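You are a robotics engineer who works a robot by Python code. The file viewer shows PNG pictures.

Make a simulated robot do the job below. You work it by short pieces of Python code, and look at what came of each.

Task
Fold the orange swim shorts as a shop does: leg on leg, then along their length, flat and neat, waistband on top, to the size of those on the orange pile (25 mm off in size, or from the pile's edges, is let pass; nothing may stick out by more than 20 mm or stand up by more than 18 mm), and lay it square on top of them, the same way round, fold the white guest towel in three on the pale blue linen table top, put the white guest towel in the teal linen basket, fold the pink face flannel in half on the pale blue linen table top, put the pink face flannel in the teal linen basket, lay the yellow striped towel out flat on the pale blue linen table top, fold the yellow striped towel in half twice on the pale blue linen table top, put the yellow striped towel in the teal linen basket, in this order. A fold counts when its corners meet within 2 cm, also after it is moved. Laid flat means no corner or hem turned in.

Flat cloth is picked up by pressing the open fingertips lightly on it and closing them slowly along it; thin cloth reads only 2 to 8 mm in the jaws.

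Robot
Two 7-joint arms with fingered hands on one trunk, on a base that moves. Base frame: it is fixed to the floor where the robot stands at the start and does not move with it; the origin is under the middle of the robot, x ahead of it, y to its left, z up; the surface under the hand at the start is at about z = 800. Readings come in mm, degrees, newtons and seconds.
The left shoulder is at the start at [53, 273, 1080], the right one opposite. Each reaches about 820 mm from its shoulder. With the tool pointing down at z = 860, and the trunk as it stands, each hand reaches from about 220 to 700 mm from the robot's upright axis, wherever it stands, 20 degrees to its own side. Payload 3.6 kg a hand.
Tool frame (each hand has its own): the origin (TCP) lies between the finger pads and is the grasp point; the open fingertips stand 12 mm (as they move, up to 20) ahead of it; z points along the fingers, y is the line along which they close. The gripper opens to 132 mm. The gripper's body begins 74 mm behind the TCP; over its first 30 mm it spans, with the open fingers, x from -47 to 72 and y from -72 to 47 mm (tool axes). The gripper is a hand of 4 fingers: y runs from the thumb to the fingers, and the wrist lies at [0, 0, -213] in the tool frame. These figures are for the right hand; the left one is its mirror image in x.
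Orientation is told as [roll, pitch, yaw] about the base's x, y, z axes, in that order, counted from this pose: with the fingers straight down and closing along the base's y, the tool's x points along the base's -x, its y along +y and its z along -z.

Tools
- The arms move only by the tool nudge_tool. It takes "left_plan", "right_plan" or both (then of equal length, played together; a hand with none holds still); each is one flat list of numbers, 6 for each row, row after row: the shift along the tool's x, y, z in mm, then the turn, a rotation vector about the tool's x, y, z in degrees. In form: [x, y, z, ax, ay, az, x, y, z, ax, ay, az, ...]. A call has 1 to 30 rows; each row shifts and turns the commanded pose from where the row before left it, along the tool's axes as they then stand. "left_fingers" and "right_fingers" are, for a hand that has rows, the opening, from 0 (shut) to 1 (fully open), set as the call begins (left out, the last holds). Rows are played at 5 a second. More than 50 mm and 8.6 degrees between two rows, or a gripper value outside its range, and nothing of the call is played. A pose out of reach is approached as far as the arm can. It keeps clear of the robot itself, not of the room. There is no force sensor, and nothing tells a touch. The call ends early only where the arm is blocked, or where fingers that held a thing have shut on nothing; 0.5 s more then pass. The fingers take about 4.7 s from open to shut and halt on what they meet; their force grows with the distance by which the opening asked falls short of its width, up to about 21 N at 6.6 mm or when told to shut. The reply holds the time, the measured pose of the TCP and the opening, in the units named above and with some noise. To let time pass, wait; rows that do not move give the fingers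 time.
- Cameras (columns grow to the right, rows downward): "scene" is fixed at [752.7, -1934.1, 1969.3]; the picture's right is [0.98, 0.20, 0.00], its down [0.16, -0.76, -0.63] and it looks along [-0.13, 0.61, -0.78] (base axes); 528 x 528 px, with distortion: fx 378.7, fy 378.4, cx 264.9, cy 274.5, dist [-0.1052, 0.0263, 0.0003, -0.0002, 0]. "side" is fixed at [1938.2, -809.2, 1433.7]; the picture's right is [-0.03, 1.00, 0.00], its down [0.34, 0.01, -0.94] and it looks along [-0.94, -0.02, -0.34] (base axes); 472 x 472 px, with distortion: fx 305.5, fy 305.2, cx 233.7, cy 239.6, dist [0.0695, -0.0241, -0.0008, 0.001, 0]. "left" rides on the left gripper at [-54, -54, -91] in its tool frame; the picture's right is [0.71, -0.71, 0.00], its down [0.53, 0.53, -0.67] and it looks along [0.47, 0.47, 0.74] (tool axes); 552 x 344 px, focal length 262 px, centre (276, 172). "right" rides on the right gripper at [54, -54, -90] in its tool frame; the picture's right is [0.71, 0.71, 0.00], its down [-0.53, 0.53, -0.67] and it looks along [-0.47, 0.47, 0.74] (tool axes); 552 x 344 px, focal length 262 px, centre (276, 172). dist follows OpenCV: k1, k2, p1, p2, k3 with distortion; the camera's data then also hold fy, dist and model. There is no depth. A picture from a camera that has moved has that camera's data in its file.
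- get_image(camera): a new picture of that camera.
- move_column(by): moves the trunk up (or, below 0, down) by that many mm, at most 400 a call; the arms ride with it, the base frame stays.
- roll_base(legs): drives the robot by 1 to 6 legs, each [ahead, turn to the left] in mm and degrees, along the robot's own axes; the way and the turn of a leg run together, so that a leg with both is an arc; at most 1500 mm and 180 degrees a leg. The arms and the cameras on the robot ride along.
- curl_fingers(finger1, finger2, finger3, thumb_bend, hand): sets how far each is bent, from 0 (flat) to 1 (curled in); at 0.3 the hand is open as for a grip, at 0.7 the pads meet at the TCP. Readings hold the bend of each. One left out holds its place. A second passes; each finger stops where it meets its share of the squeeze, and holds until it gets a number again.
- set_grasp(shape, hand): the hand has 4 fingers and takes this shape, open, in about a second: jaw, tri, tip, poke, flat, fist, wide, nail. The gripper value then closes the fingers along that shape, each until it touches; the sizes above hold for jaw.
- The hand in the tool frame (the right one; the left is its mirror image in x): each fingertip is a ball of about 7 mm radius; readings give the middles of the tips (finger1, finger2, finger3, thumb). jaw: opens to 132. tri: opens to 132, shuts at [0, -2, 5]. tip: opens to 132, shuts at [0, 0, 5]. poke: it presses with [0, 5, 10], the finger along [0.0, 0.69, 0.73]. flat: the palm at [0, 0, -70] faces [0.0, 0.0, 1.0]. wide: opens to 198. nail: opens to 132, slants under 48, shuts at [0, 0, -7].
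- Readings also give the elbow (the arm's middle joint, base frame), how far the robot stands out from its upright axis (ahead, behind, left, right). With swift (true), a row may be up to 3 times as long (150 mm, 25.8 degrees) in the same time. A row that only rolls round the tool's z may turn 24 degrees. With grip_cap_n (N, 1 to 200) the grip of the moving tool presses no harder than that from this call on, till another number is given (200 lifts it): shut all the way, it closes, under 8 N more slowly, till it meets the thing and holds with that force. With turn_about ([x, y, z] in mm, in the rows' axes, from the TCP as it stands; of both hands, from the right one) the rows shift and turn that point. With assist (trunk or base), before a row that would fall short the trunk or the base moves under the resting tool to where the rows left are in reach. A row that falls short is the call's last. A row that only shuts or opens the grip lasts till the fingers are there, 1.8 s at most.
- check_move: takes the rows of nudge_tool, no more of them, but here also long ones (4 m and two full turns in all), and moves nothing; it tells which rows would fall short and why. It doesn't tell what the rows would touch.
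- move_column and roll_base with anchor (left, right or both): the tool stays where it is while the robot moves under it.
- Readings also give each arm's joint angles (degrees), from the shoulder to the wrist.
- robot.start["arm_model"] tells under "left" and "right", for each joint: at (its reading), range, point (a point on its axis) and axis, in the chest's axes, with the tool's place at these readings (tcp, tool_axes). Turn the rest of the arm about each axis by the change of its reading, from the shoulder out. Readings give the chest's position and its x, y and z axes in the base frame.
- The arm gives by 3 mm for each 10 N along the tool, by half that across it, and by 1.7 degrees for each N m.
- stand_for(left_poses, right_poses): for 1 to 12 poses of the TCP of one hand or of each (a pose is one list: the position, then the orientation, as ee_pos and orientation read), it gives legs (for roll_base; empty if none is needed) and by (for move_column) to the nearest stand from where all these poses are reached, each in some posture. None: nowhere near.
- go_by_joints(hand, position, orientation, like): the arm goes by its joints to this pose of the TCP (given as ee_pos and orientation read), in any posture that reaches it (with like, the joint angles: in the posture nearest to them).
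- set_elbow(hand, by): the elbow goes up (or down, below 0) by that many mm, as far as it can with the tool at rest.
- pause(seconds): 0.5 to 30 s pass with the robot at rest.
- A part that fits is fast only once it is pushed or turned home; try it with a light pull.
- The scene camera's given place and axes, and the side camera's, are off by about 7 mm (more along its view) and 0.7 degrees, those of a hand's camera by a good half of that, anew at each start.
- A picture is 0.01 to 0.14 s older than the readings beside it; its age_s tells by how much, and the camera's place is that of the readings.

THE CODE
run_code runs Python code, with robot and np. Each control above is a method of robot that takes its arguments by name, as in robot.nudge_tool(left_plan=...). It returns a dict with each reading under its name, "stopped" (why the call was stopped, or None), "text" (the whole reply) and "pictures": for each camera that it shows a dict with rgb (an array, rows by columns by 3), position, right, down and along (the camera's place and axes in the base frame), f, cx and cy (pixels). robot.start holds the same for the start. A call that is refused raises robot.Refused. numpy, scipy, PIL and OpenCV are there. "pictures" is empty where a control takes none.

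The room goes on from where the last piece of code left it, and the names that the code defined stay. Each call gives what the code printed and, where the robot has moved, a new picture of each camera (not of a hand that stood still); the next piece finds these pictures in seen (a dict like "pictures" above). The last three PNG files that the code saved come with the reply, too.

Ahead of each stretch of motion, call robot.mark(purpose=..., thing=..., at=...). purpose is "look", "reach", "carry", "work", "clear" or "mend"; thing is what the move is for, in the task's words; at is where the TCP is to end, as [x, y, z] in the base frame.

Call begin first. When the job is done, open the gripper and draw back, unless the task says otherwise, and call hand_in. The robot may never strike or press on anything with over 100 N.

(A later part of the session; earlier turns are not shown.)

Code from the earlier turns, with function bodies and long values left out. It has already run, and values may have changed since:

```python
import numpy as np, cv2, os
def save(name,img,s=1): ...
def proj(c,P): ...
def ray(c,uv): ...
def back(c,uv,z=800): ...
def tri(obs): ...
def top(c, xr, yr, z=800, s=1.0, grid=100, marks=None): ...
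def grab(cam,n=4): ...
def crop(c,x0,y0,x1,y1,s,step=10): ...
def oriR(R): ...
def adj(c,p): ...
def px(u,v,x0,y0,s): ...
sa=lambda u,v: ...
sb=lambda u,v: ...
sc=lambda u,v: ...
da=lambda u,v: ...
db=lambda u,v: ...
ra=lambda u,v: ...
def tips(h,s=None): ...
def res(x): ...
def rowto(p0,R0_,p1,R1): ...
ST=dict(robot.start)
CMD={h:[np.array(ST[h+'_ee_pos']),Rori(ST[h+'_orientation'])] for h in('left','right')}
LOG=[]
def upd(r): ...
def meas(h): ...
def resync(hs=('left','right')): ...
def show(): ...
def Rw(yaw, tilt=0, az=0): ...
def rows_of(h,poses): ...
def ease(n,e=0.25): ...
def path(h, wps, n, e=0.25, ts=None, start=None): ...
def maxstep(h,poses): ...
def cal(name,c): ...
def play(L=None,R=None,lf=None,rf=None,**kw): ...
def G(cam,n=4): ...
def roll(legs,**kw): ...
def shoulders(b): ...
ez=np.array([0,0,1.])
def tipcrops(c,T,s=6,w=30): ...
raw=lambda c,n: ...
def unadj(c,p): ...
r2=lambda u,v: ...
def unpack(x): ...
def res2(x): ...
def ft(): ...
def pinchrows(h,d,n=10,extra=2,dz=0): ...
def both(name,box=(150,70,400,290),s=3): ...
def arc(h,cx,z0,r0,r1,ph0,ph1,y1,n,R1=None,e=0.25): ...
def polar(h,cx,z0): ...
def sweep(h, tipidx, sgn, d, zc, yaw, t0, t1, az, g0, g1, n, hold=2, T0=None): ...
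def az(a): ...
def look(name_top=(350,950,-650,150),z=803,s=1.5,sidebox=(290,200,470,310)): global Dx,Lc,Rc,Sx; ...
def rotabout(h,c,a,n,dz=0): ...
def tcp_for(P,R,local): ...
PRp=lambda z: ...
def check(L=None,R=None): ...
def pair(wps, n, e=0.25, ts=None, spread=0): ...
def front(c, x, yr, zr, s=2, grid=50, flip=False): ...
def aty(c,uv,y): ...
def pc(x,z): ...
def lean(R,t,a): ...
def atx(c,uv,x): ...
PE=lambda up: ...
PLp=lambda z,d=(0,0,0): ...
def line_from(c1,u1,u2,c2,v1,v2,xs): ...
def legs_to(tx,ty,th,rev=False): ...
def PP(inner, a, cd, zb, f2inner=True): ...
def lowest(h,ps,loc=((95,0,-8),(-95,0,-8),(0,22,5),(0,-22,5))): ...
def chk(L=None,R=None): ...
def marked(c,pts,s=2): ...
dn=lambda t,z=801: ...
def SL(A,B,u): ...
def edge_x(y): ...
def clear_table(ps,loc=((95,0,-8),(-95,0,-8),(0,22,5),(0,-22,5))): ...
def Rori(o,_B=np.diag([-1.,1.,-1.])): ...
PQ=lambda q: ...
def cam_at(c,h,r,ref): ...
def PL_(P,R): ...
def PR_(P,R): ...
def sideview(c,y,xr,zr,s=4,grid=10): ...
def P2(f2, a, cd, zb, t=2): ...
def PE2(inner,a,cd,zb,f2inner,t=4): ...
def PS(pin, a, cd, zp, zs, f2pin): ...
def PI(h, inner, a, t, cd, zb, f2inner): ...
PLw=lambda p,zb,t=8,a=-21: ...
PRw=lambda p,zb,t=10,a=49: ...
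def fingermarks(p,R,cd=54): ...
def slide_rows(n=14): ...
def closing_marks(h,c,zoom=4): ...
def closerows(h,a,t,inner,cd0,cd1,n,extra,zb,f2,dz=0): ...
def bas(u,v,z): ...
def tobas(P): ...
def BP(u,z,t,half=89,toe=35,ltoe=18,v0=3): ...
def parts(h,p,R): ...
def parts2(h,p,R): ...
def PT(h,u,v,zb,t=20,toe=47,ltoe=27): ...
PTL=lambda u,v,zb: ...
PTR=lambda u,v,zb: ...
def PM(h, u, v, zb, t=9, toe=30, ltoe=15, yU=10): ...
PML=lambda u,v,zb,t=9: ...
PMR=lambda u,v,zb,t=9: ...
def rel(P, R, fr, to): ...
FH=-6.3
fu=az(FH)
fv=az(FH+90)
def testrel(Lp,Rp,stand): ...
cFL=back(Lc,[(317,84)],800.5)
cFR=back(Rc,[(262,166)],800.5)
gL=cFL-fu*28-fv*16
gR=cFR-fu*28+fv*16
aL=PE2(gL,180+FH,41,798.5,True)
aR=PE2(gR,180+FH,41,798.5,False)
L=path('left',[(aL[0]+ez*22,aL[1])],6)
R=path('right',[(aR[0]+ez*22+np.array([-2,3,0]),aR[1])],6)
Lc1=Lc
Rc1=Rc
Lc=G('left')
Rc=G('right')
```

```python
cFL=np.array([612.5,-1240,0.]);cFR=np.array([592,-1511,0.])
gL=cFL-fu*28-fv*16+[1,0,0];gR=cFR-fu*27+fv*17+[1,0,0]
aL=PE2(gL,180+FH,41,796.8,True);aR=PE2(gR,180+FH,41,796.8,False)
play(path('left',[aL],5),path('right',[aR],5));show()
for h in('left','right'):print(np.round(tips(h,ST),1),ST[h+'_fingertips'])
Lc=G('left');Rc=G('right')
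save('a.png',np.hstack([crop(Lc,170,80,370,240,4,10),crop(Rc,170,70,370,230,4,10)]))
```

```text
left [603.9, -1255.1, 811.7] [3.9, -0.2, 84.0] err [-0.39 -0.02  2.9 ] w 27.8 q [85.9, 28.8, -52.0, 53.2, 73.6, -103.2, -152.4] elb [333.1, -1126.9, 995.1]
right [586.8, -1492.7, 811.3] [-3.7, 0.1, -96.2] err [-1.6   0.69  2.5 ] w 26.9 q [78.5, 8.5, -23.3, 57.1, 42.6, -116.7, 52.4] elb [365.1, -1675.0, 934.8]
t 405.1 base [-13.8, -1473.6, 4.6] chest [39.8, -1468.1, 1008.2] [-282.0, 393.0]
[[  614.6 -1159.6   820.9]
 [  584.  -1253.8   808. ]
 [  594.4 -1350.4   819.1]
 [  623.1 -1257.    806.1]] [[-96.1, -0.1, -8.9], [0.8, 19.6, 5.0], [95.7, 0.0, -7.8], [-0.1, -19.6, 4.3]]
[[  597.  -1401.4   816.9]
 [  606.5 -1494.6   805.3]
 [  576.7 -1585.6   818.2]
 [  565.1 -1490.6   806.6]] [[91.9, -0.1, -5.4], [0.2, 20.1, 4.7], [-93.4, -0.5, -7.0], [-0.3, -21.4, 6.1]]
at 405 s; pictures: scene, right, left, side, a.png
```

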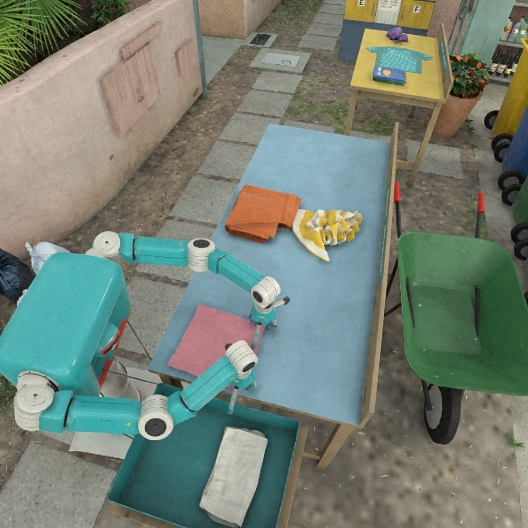

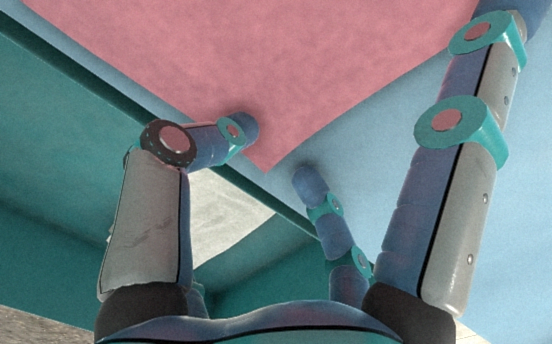

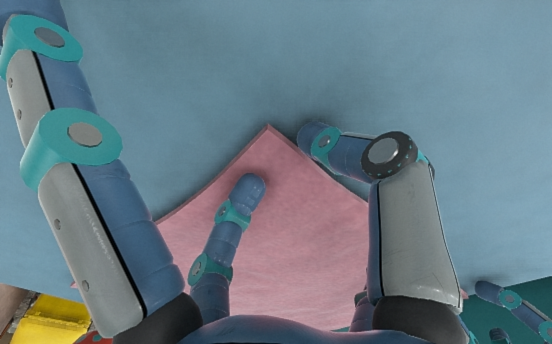

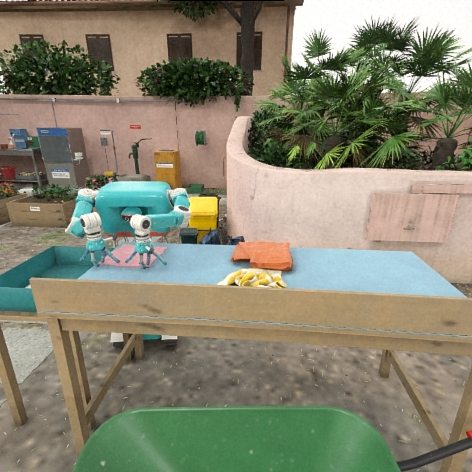

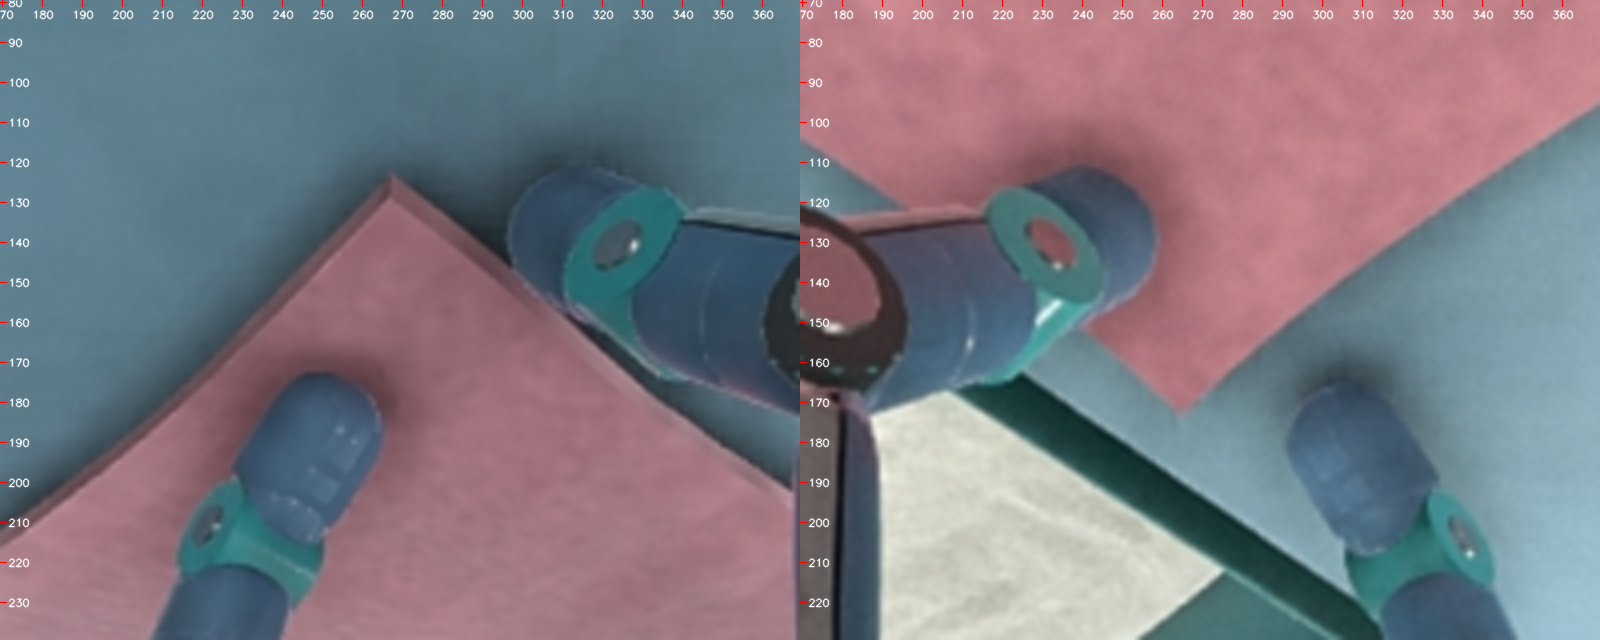

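```python
L=pinchrows('left',-fu*11,n=4,extra=3,dz=0.5);R=pinchrows('right',-fu*11,n=4,extra=3,dz=0.5)
play(L,R,lf=0,rf=0);show()
for h in('left','right'):print(np.round(tips(h,ST),1),ST[h+'_fingertips'])
Lc=G('left');Rc=G('right')
save('a.png',np.hstack([crop(Lc,170,80,370,240,4,10),crop(Rc,170,70,370,230,4,10)]))
```

```text
left [592.9, -1254.8, 812.8] [3.4, -0.1, 83.3] err [-0.46 -0.93  3.5 ] w 0.0 q [84.3, 31.2, -51.2, 59.6, 74.2, -104.0, -149.8] elb [328.9, -1112.0, 988.9]
right [576.2, -1492.0, 810.5] [-3.7, 0.2, -96.3] err [-1.27  0.18  1.2 ] w 0.0 q [77.7, 10.6, -27.0, 61.5, 47.6, -116.9, 56.5] elb [366.8, -1685.9, 930.0]
t 407.7 base [-13.8, -1473.6, 4.6] chest [40.2, -1468.4, 1006.8] [-282.0, 393.0]
[[  601.8 -1177.    810.8]
 [  586.  -1254.    808.2]
 [  583.  -1338.5   812.4]
 [  592.4 -1254.8   810.1]] [[-78.3, 0.1, 2.1], [0.0, 6.7, 5.0], [84.3, 0.0, 0.3], [0.1, 0.3, 2.7]]
[[  585.2 -1411.9   808.9]
 [  582.3 -1492.7   806.3]
 [  567.6 -1569.5   806.8]
 [  574.5 -1492.2   807.4]] [[80.6, 0.3, 1.9], [0.0, 6.4, 3.8], [-78.0, 0.2, 3.4], [-0.4, -1.5, 3.2]]
at 408 s; pictures: scene, right, left, side, a.png
```

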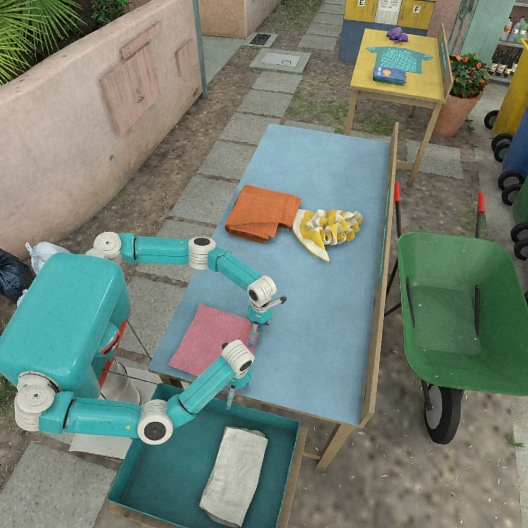

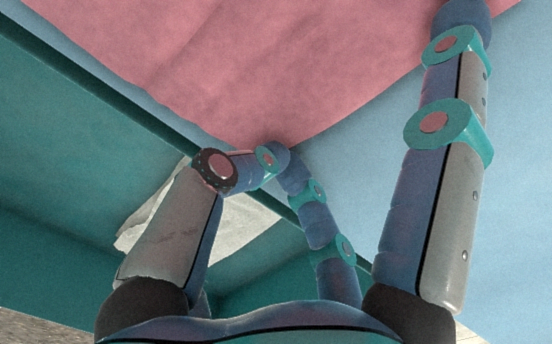

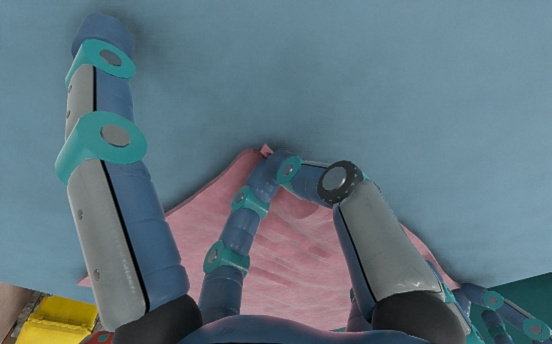

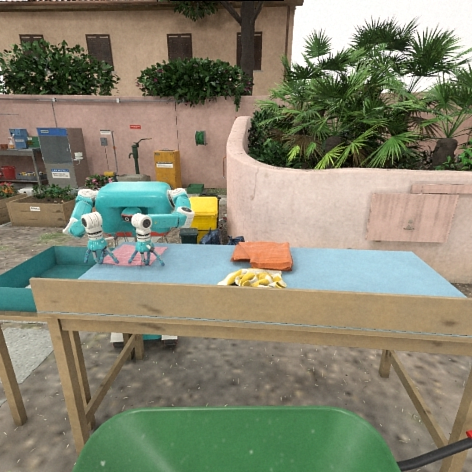

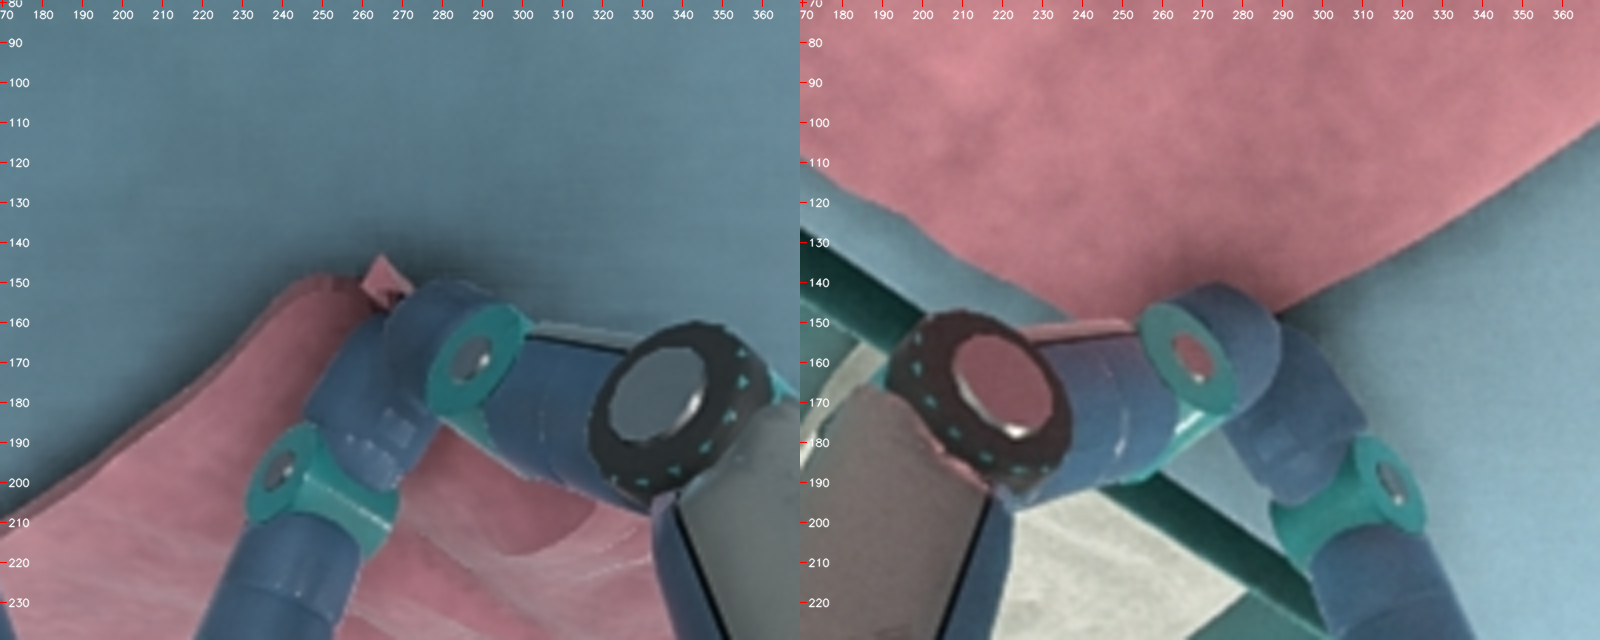

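```python
last=None
for e in LOG:
    if 'left_fingertips' in e and 'right_fingertips' in e:
        fl=np.array(e['left_fingertips']);fr=np.array(e['right_fingertips'])
        if e['left_gripper_width']<12 or e['right_gripper_width']<12:
            s=(e['left_gripper_width'],round(float(np.linalg.norm(fl[1]-fl[3])),1),e['right_gripper_width'],round(float(np.linalg.norm(fr[1]-fr[3])),1))
            print(e['t'],s,e['left_ee_pos'][2],e['right_ee_pos'][2])
Sx=G('scene');save('a.png',crop(Sx,160,290,290,410,8,10));save('b.png',crop(Lc,200,110,480,320,4,20));save('c.png',crop(Rc,60,0,460,220,3,20))
```

```text
21.4 (0.0, 15.9, 0.0, 13.5) 811.6 814.3
23.1 (0.0, 15.0, 0.0, 14.0) 862.6 865.9
27.0 (0.0, 15.0, 0.0, 14.0) 868.0 890.7
31.4 (0.0, 15.0, 0.0, 14.0) 925.8 1040.1
35.8 (0.0, 15.0, 0.0, 14.0) 925.4 1039.4
42.2 (0.0, 17.1, 0.0, 14.7) 823.6 823.8
94.0 (11.9, 16.6, 18.1, 18.7) 813.3 812.8
96.3 (11.6, 16.2, 17.1, 18.3) 940.6 940.3
103.4 (11.1, 14.6, 15.6, 15.3) 1121.7 1119.6
112.7 (10.8, 14.6, 15.1, 15.3) 1121.2 1119.0
119.2 (10.8, 14.6, 15.0, 16.0) 1120.8 1119.2
124.0 (10.7, 13.8, 14.2, 15.4) 999.4 996.4
128.3 (10.6, 16.7, 13.9, 16.6) 848.4 845.4
133.0 (10.7, 16.7, 13.9, 16.6) 844.2 843.3
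141.7 (3.2, 16.2, 3.4, 16.7) 839.3 839.5
145.4 (4.6, 17.9, 6.0, 17.1) 931.5 902.8
152.5 (4.6, 17.9, 2.0, 14.6) 931.5 879.1
162.2 (25.9, 39.8, 0.0, 12.7) 859.4 830.6
163.9 (25.9, 37.5, 0.0, 12.7) 850.6 830.6
165.6 (25.6, 40.0, 0.0, 12.7) 850.3 831.3
167.3 (26.3, 40.0, 0.0, 12.7) 848.8 831.0
190.3 (7.6, 17.4, 6.8, 15.2) 812.2 810.0
194.2 (0.0, 11.0, 6.3, 15.2) 1008.0 1007.7
196.6 (0.6, 10.9, 6.3, 15.2) 1006.5 1007.5
198.7 (41.2, 54.2, 6.3, 15.2) 951.3 1007.5
202.7 (41.1, 54.2, 6.3, 15.2) 950.8 1007.4
209.6 (27.2, 38.9, 6.3, 15.2) 848.6 1007.6
213.5 (20.7, 33.6, 6.3, 15.2) 817.8 1007.7
215.5 (20.7, 33.8, 6.3, 15.2) 812.6 1022.1
217.2 (13.6, 25.8, 6.3, 15.2) 820.8 1022.2
219.1 (0.0, 6.5, 6.3, 15.2) 819.8 1022.1
223.3 (36.1, 49.2, 6.3, 15.2) 811.7 1022.1
225.1 (36.1, 49.2, 6.3, 15.2) 811.7 969.8
227.8 (27.6, 41.6, 6.3, 15.2) 818.4 1000.6
229.3 (28.5, 41.6, 6.3, 15.2) 801.3 1001.0
231.7 (28.4, 42.9, 6.3, 15.2) 795.9 1001.1
234.3 (28.4, 43.8, 6.3, 15.2) 794.9 1001.1
236.2 (6.8, 16.7, 6.3, 15.2) 803.3 1001.2
240.3 (6.3, 8.6, 6.3, 15.2) 1000.8 1000.6
246.3 (6.2, 9.1, 5.6, 15.2) 821.7 820.9
248.9 (6.2, 9.1, 5.6, 13.3) 821.5 821.3
276.7 (10.6, 13.7, 1.8, 16.5) 810.5 811.6
279.1 (10.4, 13.7, 1.4, 12.3) 841.3 841.3
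285.1 (10.0, 12.2, 1.3, 12.3) 833.6 835.6
286.3 (10.0, 12.2, 1.3, 12.3) 827.6 828.4
316.0 (19.4, 32.4, 0.7, 20.2) 813.5 815.8
318.3 (8.8, 17.6, 1.3, 18.9) 828.5 826.4
321.2 (8.8, 17.6, 1.3, 18.9) 978.1 977.1
333.8 (6.0, 15.5, 1.1, 17.3) 978.4 976.8
340.4 (6.0, 16.5, 1.0, 16.8) 965.0 967.1
344.2 (6.2, 16.5, 1.0, 16.8) 787.8 791.7
348.5 (6.4, 16.3, 1.0, 16.5) 685.6 689.8
349.9 (63.1, 32.9, 1.0, 16.5) 685.7 689.8
407.7 (0.0, 6.8, 0.0, 7.9) 812.8 810.5
at 408 s; pictures: a.png, b.png, c.png
```

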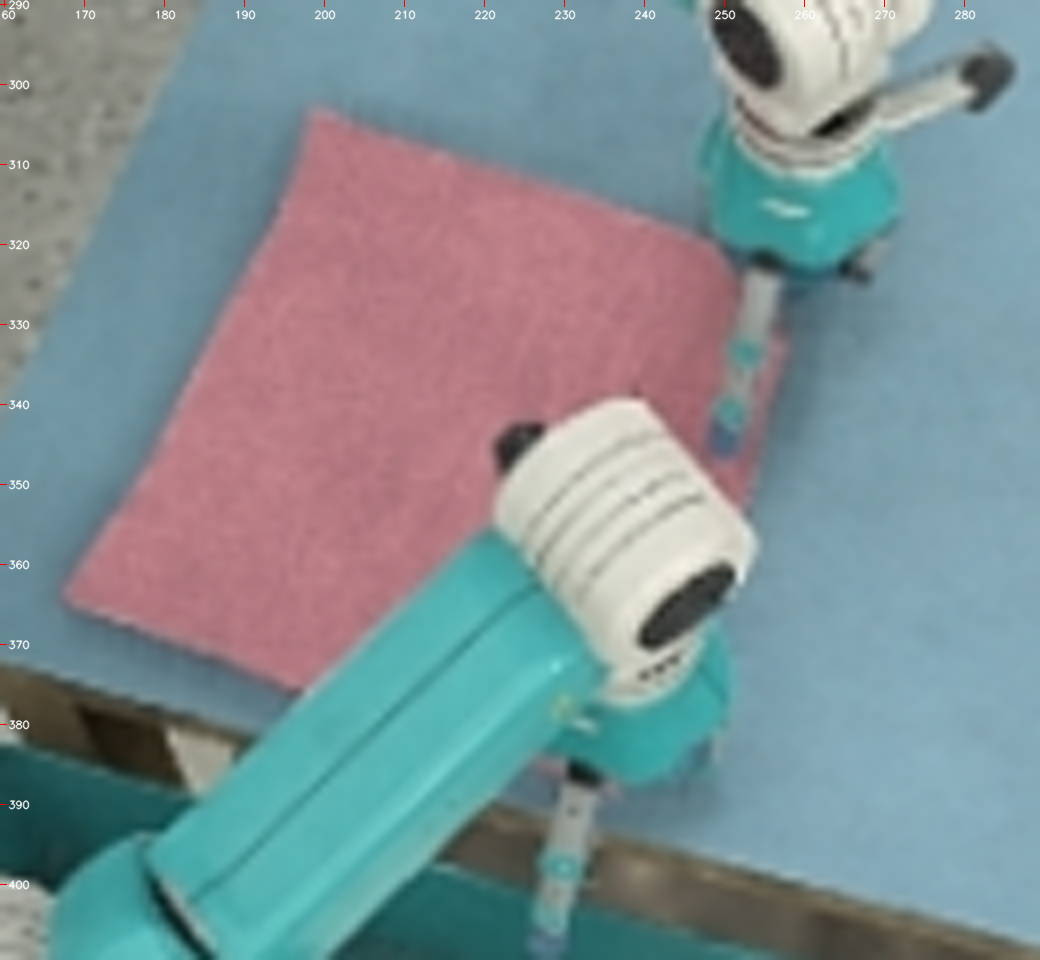

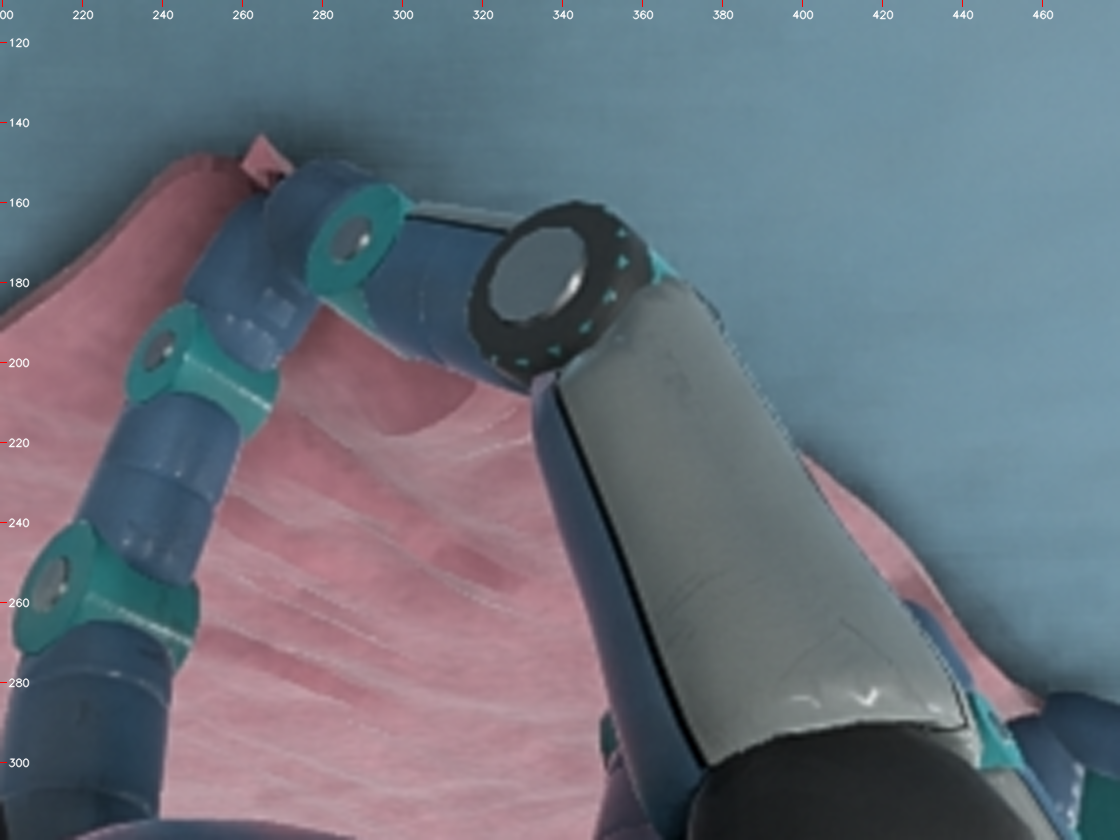

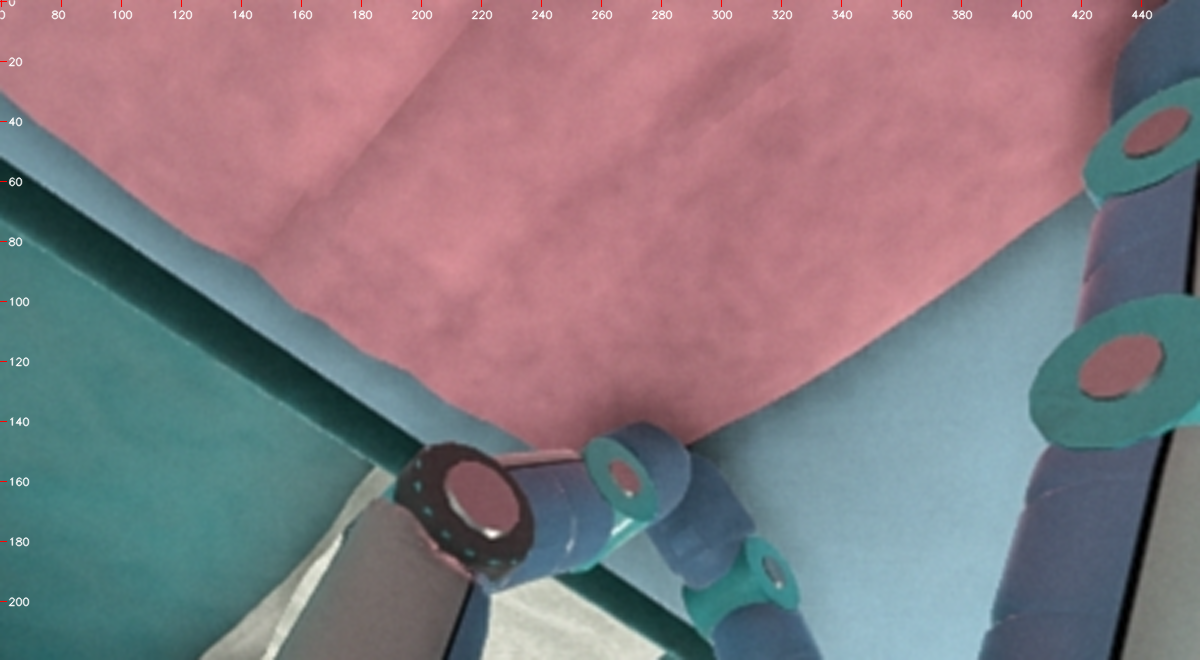

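```python
pL,RL_=CMD['left'];pR,RR_=CMD['right']
robot.mark(purpose='mend',thing='pink face flannel',at=[float(v) for v in pR+ez*35])
L=path('left',[(pL+ez*7,None),(pL+ez*36+fu*3,None)],7,ts=[1,2]);R=path('right',[(pR+ez*7,None),(pR+ez*36+fu*3,None)],7,ts=[1,2])
try:play(L,R,lf=44/132,rf=44/132)
except RuntimeError:pass
show()
Lc=G('left');Rc=G('right');Sx=G('scene')
save('a.png',np.vstack([crop(Lc,0,0,552,344,2,20),crop(Rc,0,0,552,344,2,20)]))
```

```text
left [596.2, -1253.7, 844.7] [3.7, 0.2, 83.8] err [-0.14  0.5  -0.6 ] w 43.8 q [87.5, 31.2, -50.2, 57.3, 75.5, -106.8, -150.3] elb [332.1, -1117.0, 1008.0]
right [579.4, -1492.7, 844.7] [-3.5, 0.2, -96.4] err [-1.05 -0.19 -0.6 ] w 43.5 q [82.8, 13.9, -31.2, 60.5, 55.6, -116.8, 59.1] elb [376.0, -1692.2, 962.1]
t 411.1 base [-13.8, -1473.6, 4.6] chest [40.7, -1468.2, 1007.3] [-282.0, 393.0]
at 411 s; pictures: scene, right, left, side, a.png
```

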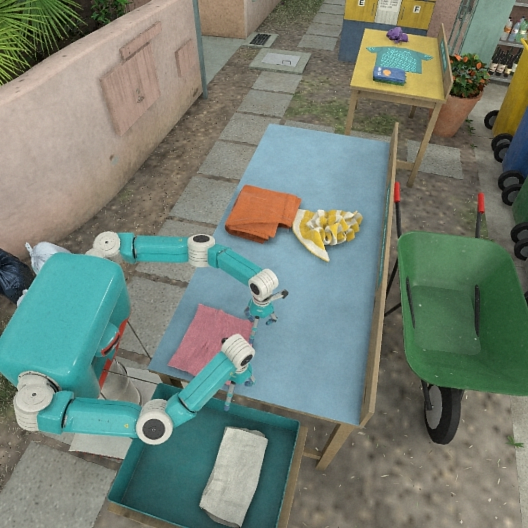

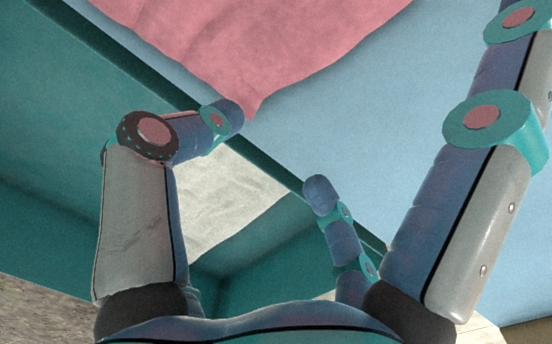

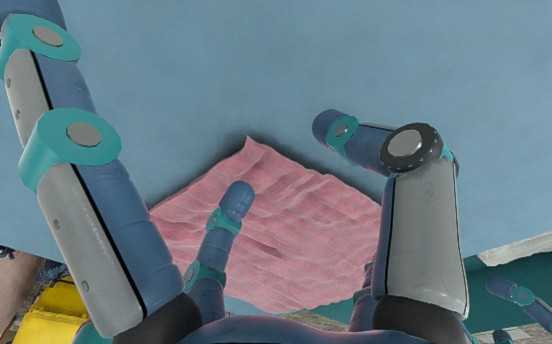

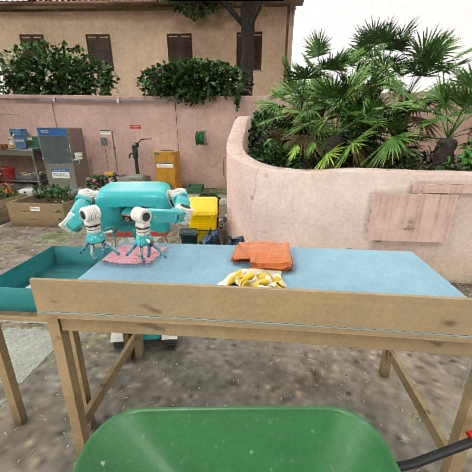

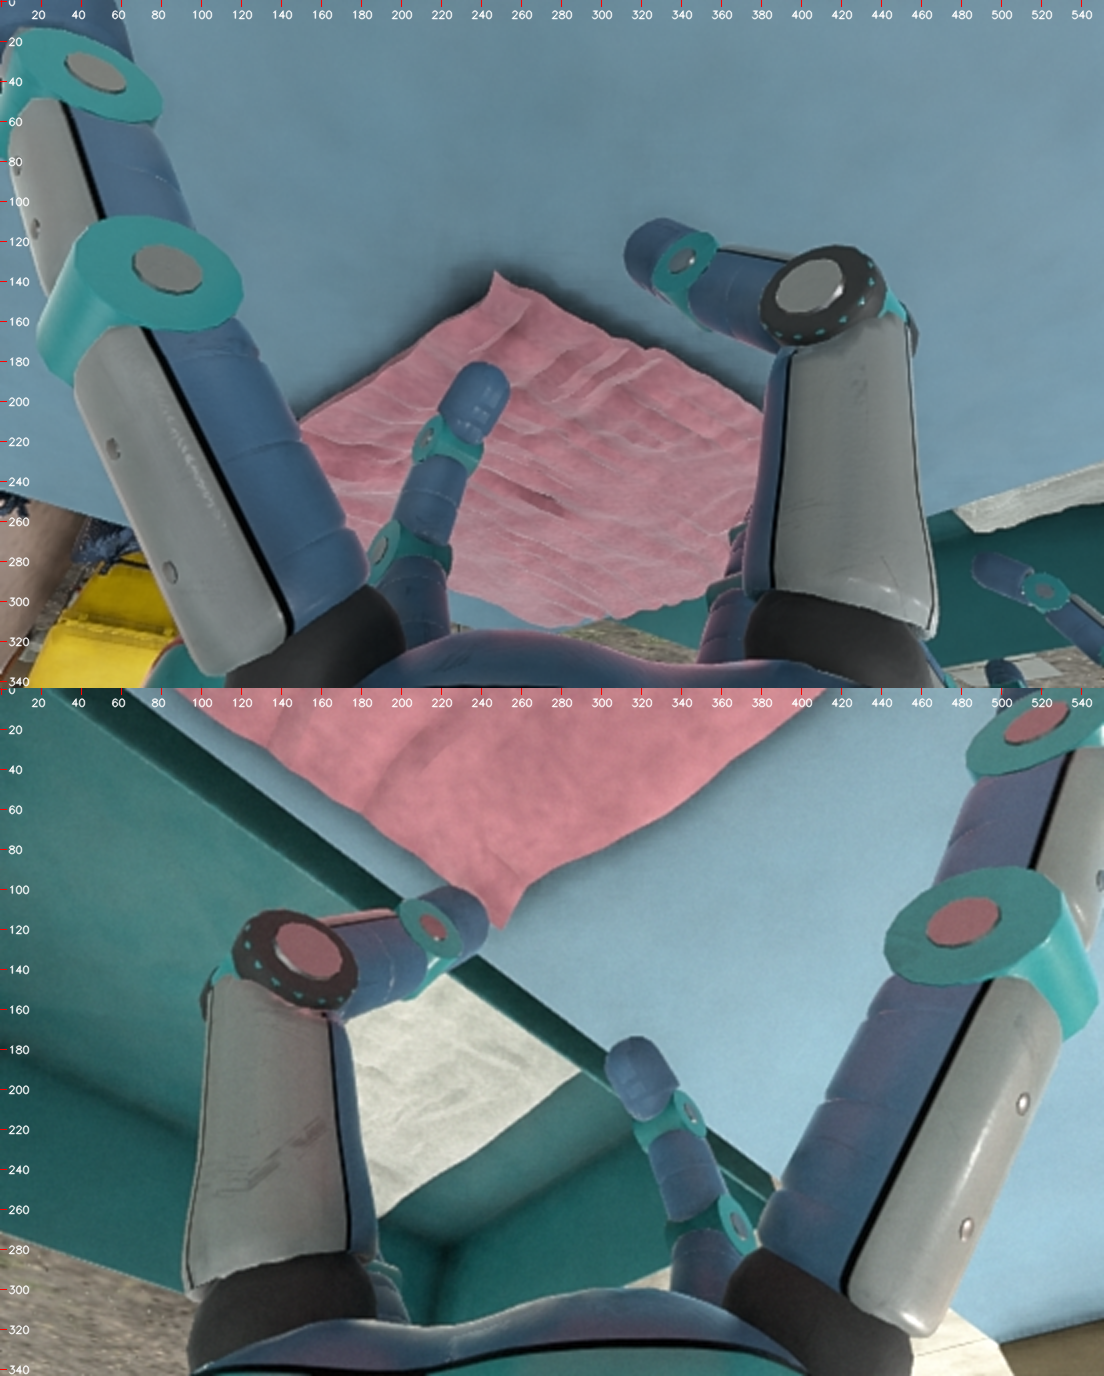

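```python
cur=tuple(ST['robot x, y, heading'])
print('far corners',back(Lc,[(247,134)],801),back(Rc,[(249,120)],801))
save('a.png',top(Sx,(250,680),(-1560,-1160),z=800,s=2.2,grid=50))
TH=-3.7;tu=az(TH);tv=az(TH+90)
def eL(p,t,zb=798.5,cd=54):return PI('left',p,TH,t,cd,zb,False)
def eR(p,t,zb=798.5,cd=54):return PI('right',p,TH,t,cd,zb,True)
Lp=[eL((378,-1230),0,830),eL((378,-1230),0),eL((290,-1226),28),eL((300,-1226),20,880,16)]
Rp=[eR((352,-1455),0,830),eR((352,-1455),0),eR((277,-1452),28),eR((287,-1452),20,880,16)]
for d in(70,100,130):testrel(Lp,Rp,(cur[0]-d,cur[1]-d*0.08,cur[2]))
```

```text
far corners [  574.3 -1244.6   801. ] [  566.53 -1506.12   801.  ]
(-83.8, -1479.1999999999998, 4.6) ['left hand would fall short: row 3, 4 (row 3: joint 4 at its end (1 is at the shoulder); short by 15.0 mm and 5.0 degrees; another posture of the arm reaches the last pose; with assist the robot looks for a place from which the row']
(-113.8, -1481.6, 4.6) ['every row is in reach']
(-143.8, -1484.0, 4.6) ['every row is in reach']
at 411 s; pictures: scene, side, a.png
```

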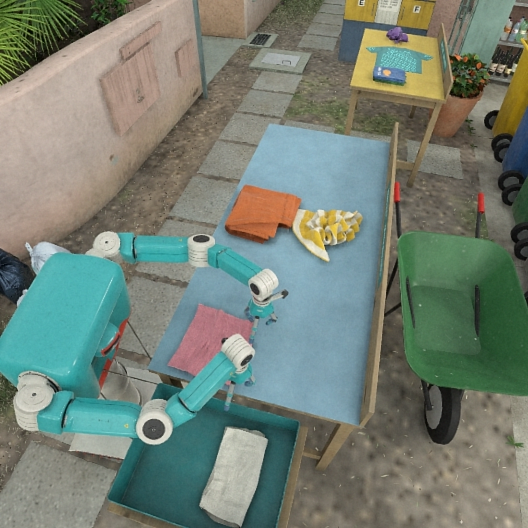

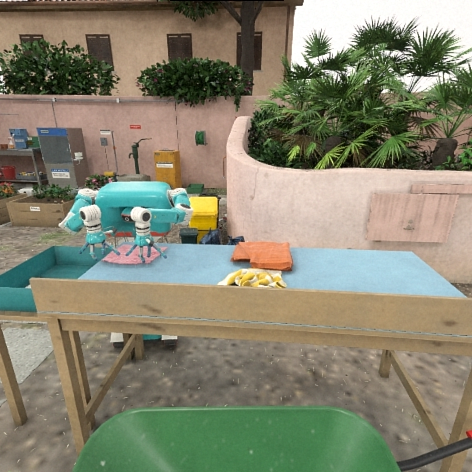

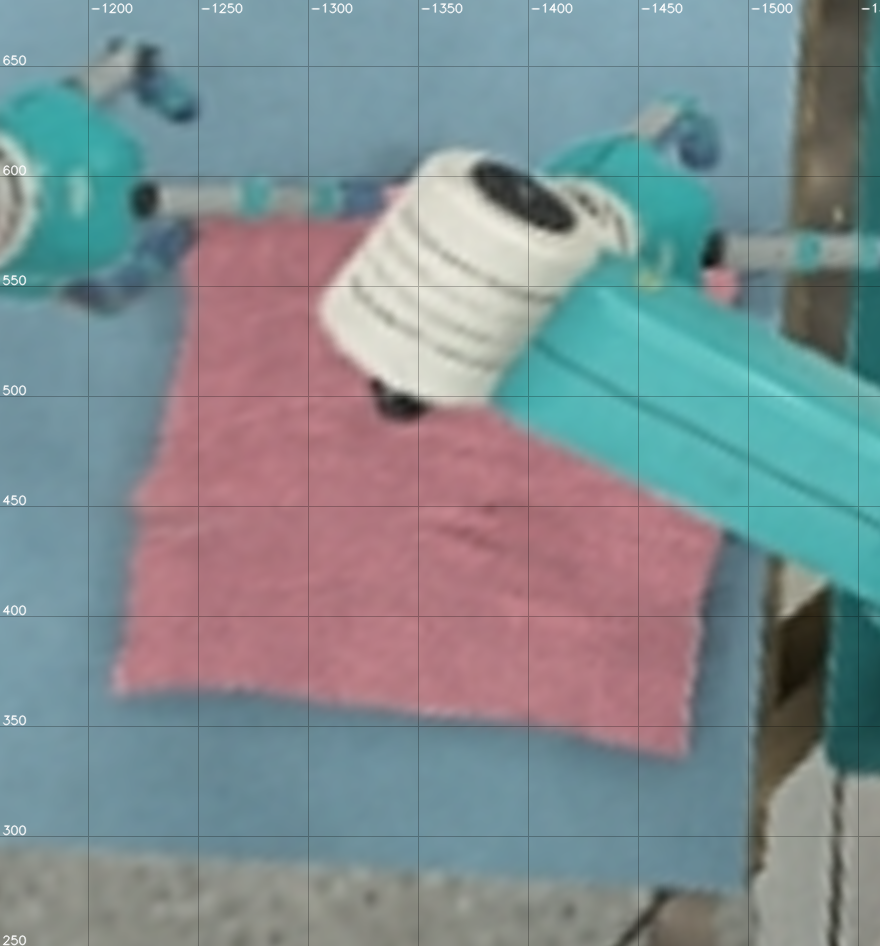

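```python
robot.mark(purpose='reach',thing='pink face flannel',at=[325,-1453,811])
roll([[-112,0]]);show()
a=eL((378,-1231),0,826,58);b=eR((354,-1456),0,826,58)
L=path('left',[a],8);R=path('right',[b],8)
if check(L,R):
    play(L,R);show()
    Lc=G('left');Rc=G('right');Sx=G('scene')
    save('a.png',np.vstack([crop(Lc,0,0,552,344,2,20),crop(Rc,0,0,552,344,2,20)]))
```

```text
left [486.1, -1268.1, 845.6] [3.6, 0.1, 83.1] err [0. 0. 0.] w 43.7 q [90.6, 24.9, -52.4, 40.2, 73.8, -103.4, -160.1] elb [232.0, -1166.1, 1012.9]
right [466.9, -1507.1, 846.7] [-3.7, 0.1, -96.5] err [0. 0. 0.] w 43.5 q [84.4, 7.3, -21.3, 46.1, 41.8, -115.3, 47.7] elb [258.1, -1671.0, 964.0]
t 412.9 base [-124.4, -1482.3, 4.4] chest [-100.6, -1480.0, 1010.5] [-282.0, 394.0]
left n 8 max step 20.4 0.7
right n 8 max step 21.7 0.7
every row is in reach
left [350.1, -1228.2, 837.9] [0.4, -0.1, 86.1] err [ 1.04  0.93 -0.1 ] w 43.7 q [75.8, 52.7, -52.8, 99.2, 86.0, -102.3, -128.0] elb [168.1, -1011.9, 989.9]
right [327.4, -1452.9, 837.1] [0.0, 0.1, -93.6] err [ 2.34  1.23 -0.9 ] w 43.5 q [81.3, 17.5, -49.9, 87.5, 73.4, -110.8, 86.5] elb [265.0, -1719.8, 950.9]
t 415.6 base [-124.4, -1482.3, 4.4] chest [-100.1, -1479.9, 1010.8] [-282.0, 394.0]
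at 416 s; pictures: scene, right, left, side, a.png
```

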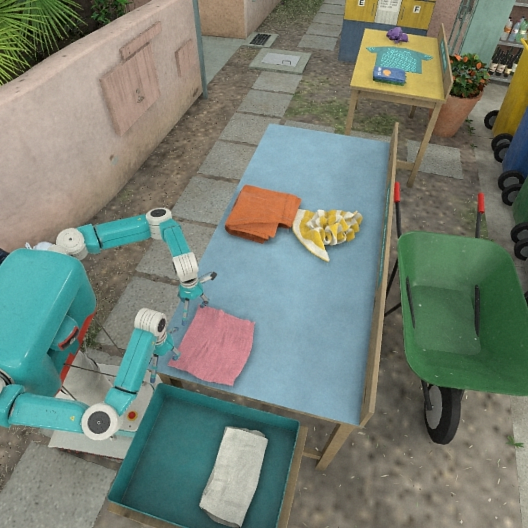

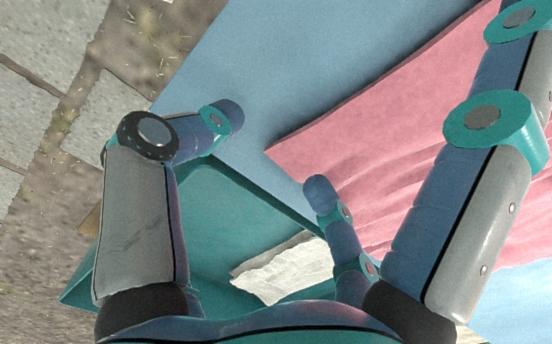

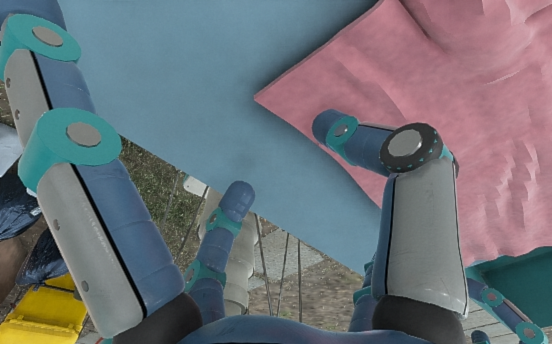

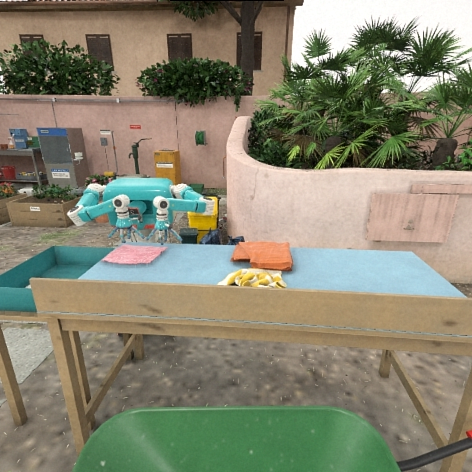

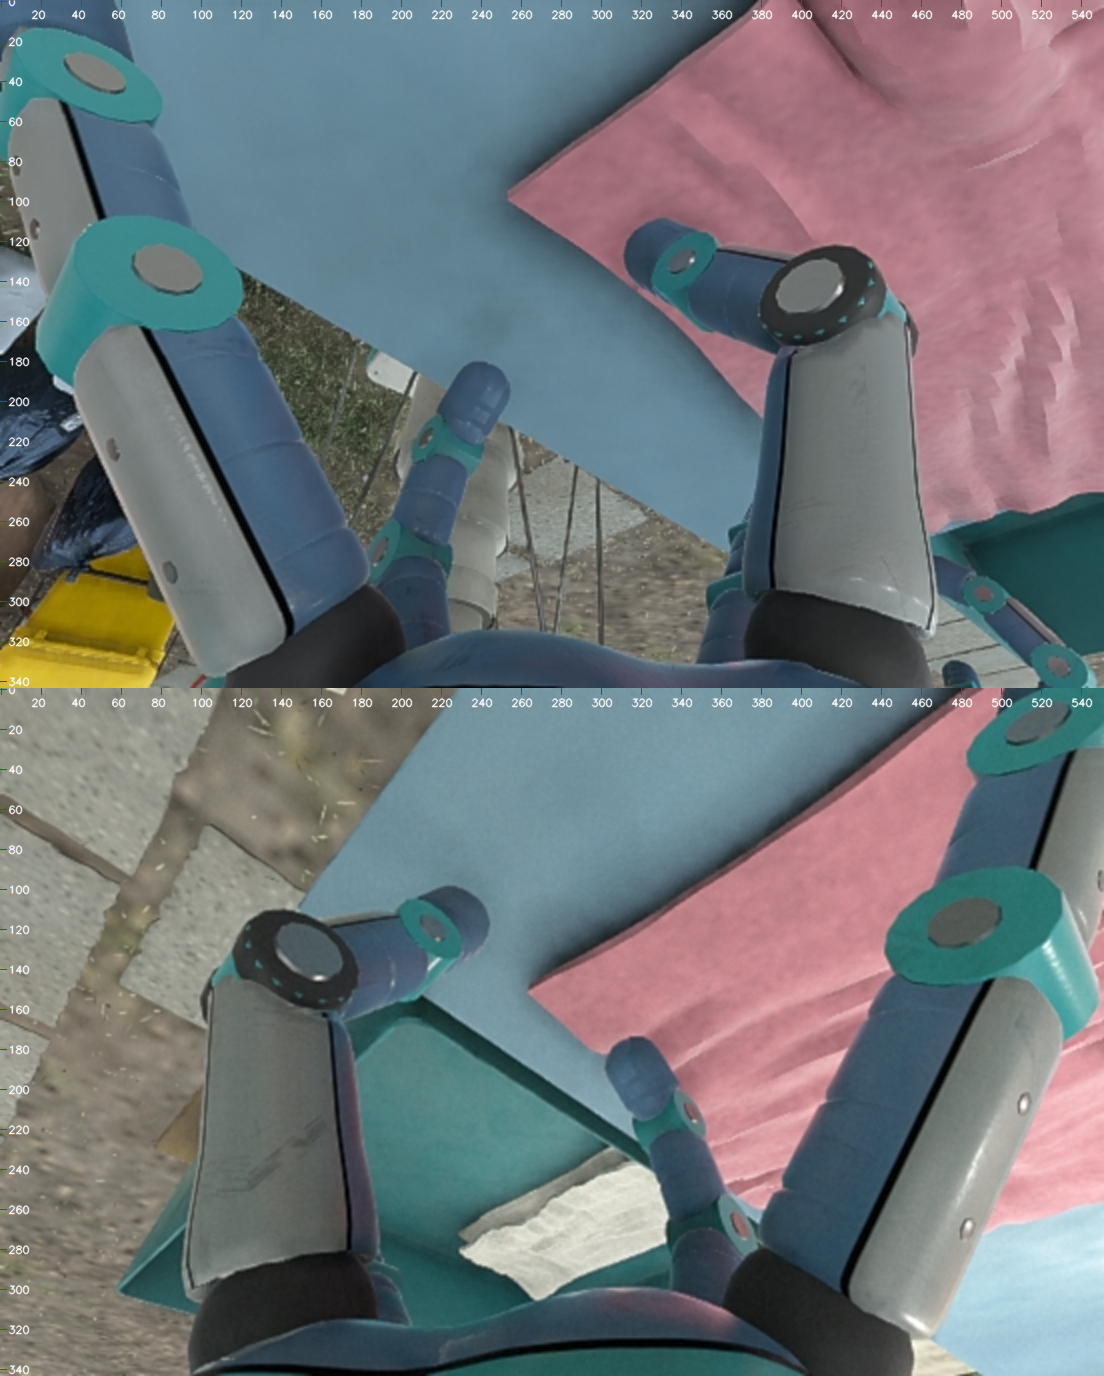

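```python
nLc=back(Lc,[(253,98)],800);nRc=back(Rc,[(264,150.5)],800);print(nLc,nRc)
print('L hem',np.round(back(Lc,[(310,135),(378,207)],800)),'side',np.round(back(Lc,[(310,54)],800)))
print('R hem',np.round(back(Rc,[(320,121),(400,70)],800)),'side',np.round(back(Rc,[(302,185)],800)))
print('L edge',np.round(back(Lc,[(122,135),(215,192),(362,276)],797),1))
print('R edge',np.round(back(Rc,[(227,1),(150,109)],797),1),'right side',np.round(back(Rc,[(212,156),(318,222)],797),1))
save('a.png',top(Sx,(250,680),(-1560,-1160),z=800,s=2.2,grid=50))
```

```text
[  354.71 -1206.81   800.  ] [  335.41 -1474.38   800.  ]
L hem [[  358. -1246.   800.]
 [  347. -1329.   800.]] side [  389. -1213.   800.]
R hem [[  346. -1438.   800.]
 [  354. -1393.   800.]] side [  374. -1480.   800.]
L edge [[  283.7 -1163.6   797. ]
 [  278.1 -1231.4   797. ]
 [  270.3 -1414.5   797. ]]
R edge [[  274.8 -1425.5   797. ]
 [  271.4 -1495.7   797. ]] right side [[  314.8 -1501.5   797. ]
 [  415.4 -1503.2   797. ]]
at 416 s; pictures: a.png
```

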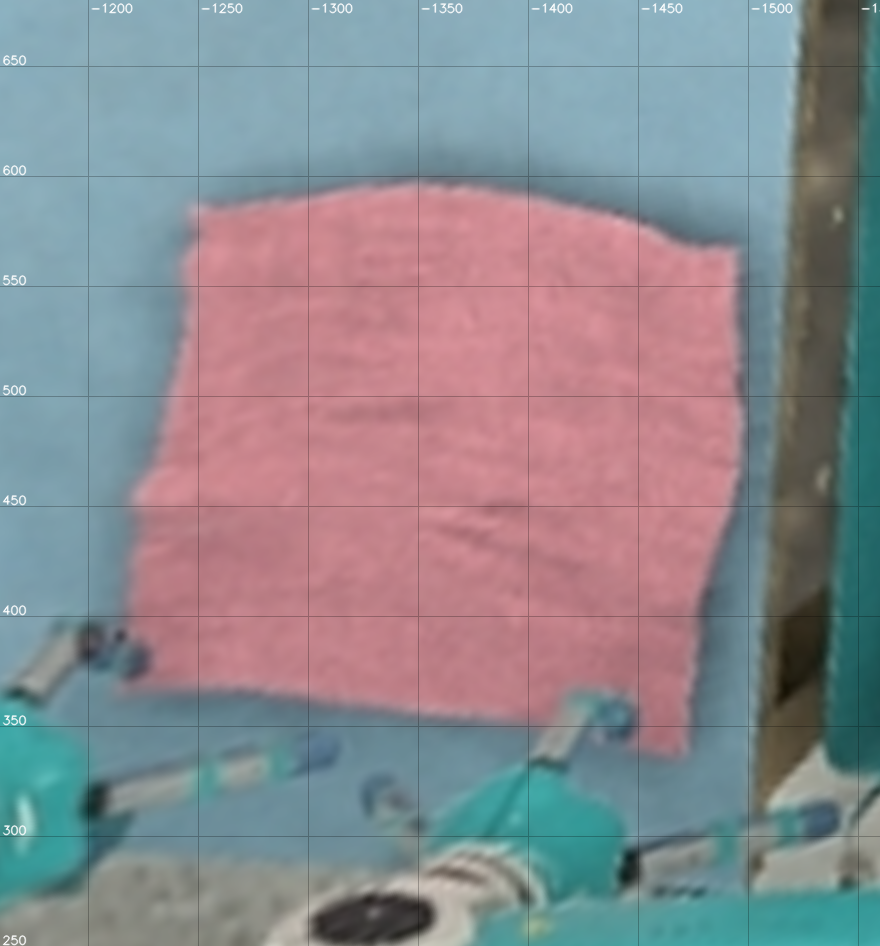

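```python
iL=np.array([378.,-1228.]);iR=np.array([360.,-1460.5]);fL=np.array([283.5,-1223.]);fR=np.array([277.5,-1455.5])
L=path('left',[eL(iL,-2,797.8,58)],5);R=path('right',[eR(iR,-2,798.2,58)],5)
n=13;us=list(np.minimum(1,ease(n,0.25)))+[1]
for i,u in enumerate(us):
    k=(i+1)/len(us);w=np.clip((k-0.52)/0.48,0,1);w=w*w*(3-2*w)*0.5+w*0.5
    L.append(eL(iL+(fL-iL)*u,-2+30*w,797.8,58));R.append(eR(iR+(fR-iR)*u,-2+30*w,798.2,58))
for p,q in zip(L[5:],R[5:]):print(np.round(fingermarks(*p,58)[0]),np.round(fingermarks(*q,58)[1]))
if check(L,R):
    robot.mark(purpose='reach',thing='pink face flannel',at=[float(v) for v in R[-1][0]])
    play(L,R);show()
    for h in('left','right'):print(np.round(tips(h,ST),1))
    Lc=G('left');Rc=G('right');Sx=G('scene')
    save('a.png',np.vstack([crop(Lc,0,0,552,344,2,20),crop(Rc,0,0,552,344,2,20)]))
    save('b.png',top(Sx,(200,630),(-1560,-1160),z=800,s=2.2,grid=50))
```

```text
[  317. -1224.   807.] [  299. -1457.   807.]
[  311. -1224.   807.] [  294. -1456.   807.]
[  302. -1223.   807.] [  287. -1456.   807.]
[  294. -1223.   807.] [  279. -1455.   807.]
[  286. -1222.   807.] [  272. -1455.   807.]
[  277. -1222.   807.] [  265. -1454.   807.]
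[  269. -1222.   807.] [  257. -1454.   807.]
[  260. -1221.   805.] [  250. -1454.   805.]
[  252. -1221.   800.] [  243. -1453.   801.]
[  244. -1220.   795.] [  236. -1453.   796.]
[  237. -1220.   790.] [  230. -1452.   790.]
[  233. -1220.   785.] [  226. -1452.   785.]
[  231. -1220.   780.] [  225. -1452.   781.]
[  232. -1220.   778.] [  226. -1452.   778.]
left n 19 max step 9.0 5.5
right n 19 max step 7.9 5.5
every row is in reach
left [257.8, -1221.7, 799.1] [-28.3, -0.1, 86.0] err [ 2.19 -0.5   3.5 ] w 43.2 q [56.4, 68.4, -51.7, 143.6, 54.1, -88.0, -104.4] elb [79.8, -935.9, 962.0]
right [253.1, -1452.9, 798.3] [28.5, 0.0, -93.5] err [3.49 0.8  2.3 ] w 45.3 q [95.4, 20.1, -81.1, 117.2, 62.4, -98.9, 123.7] elb [271.1, -1707.0, 1019.0]
t 419.9 base [-124.4, -1482.3, 4.4] chest [-100.7, -1480.2, 1012.0] [-282.0, 394.0]
[[  260.1 -1125.4   807.7]
 [  235.6 -1219.6   780. ]
 [  249.  -1314.3   804.6]
 [  285.9 -1224.3   808.1]]
[[  254.6 -1356.4   807.4]
 [  281.4 -1454.9   808.7]
 [  243.1 -1548.9   806.4]
 [  230.5 -1451.4   778.7]]
at 420 s; pictures: scene, right, left, side, a.png, b.png
```

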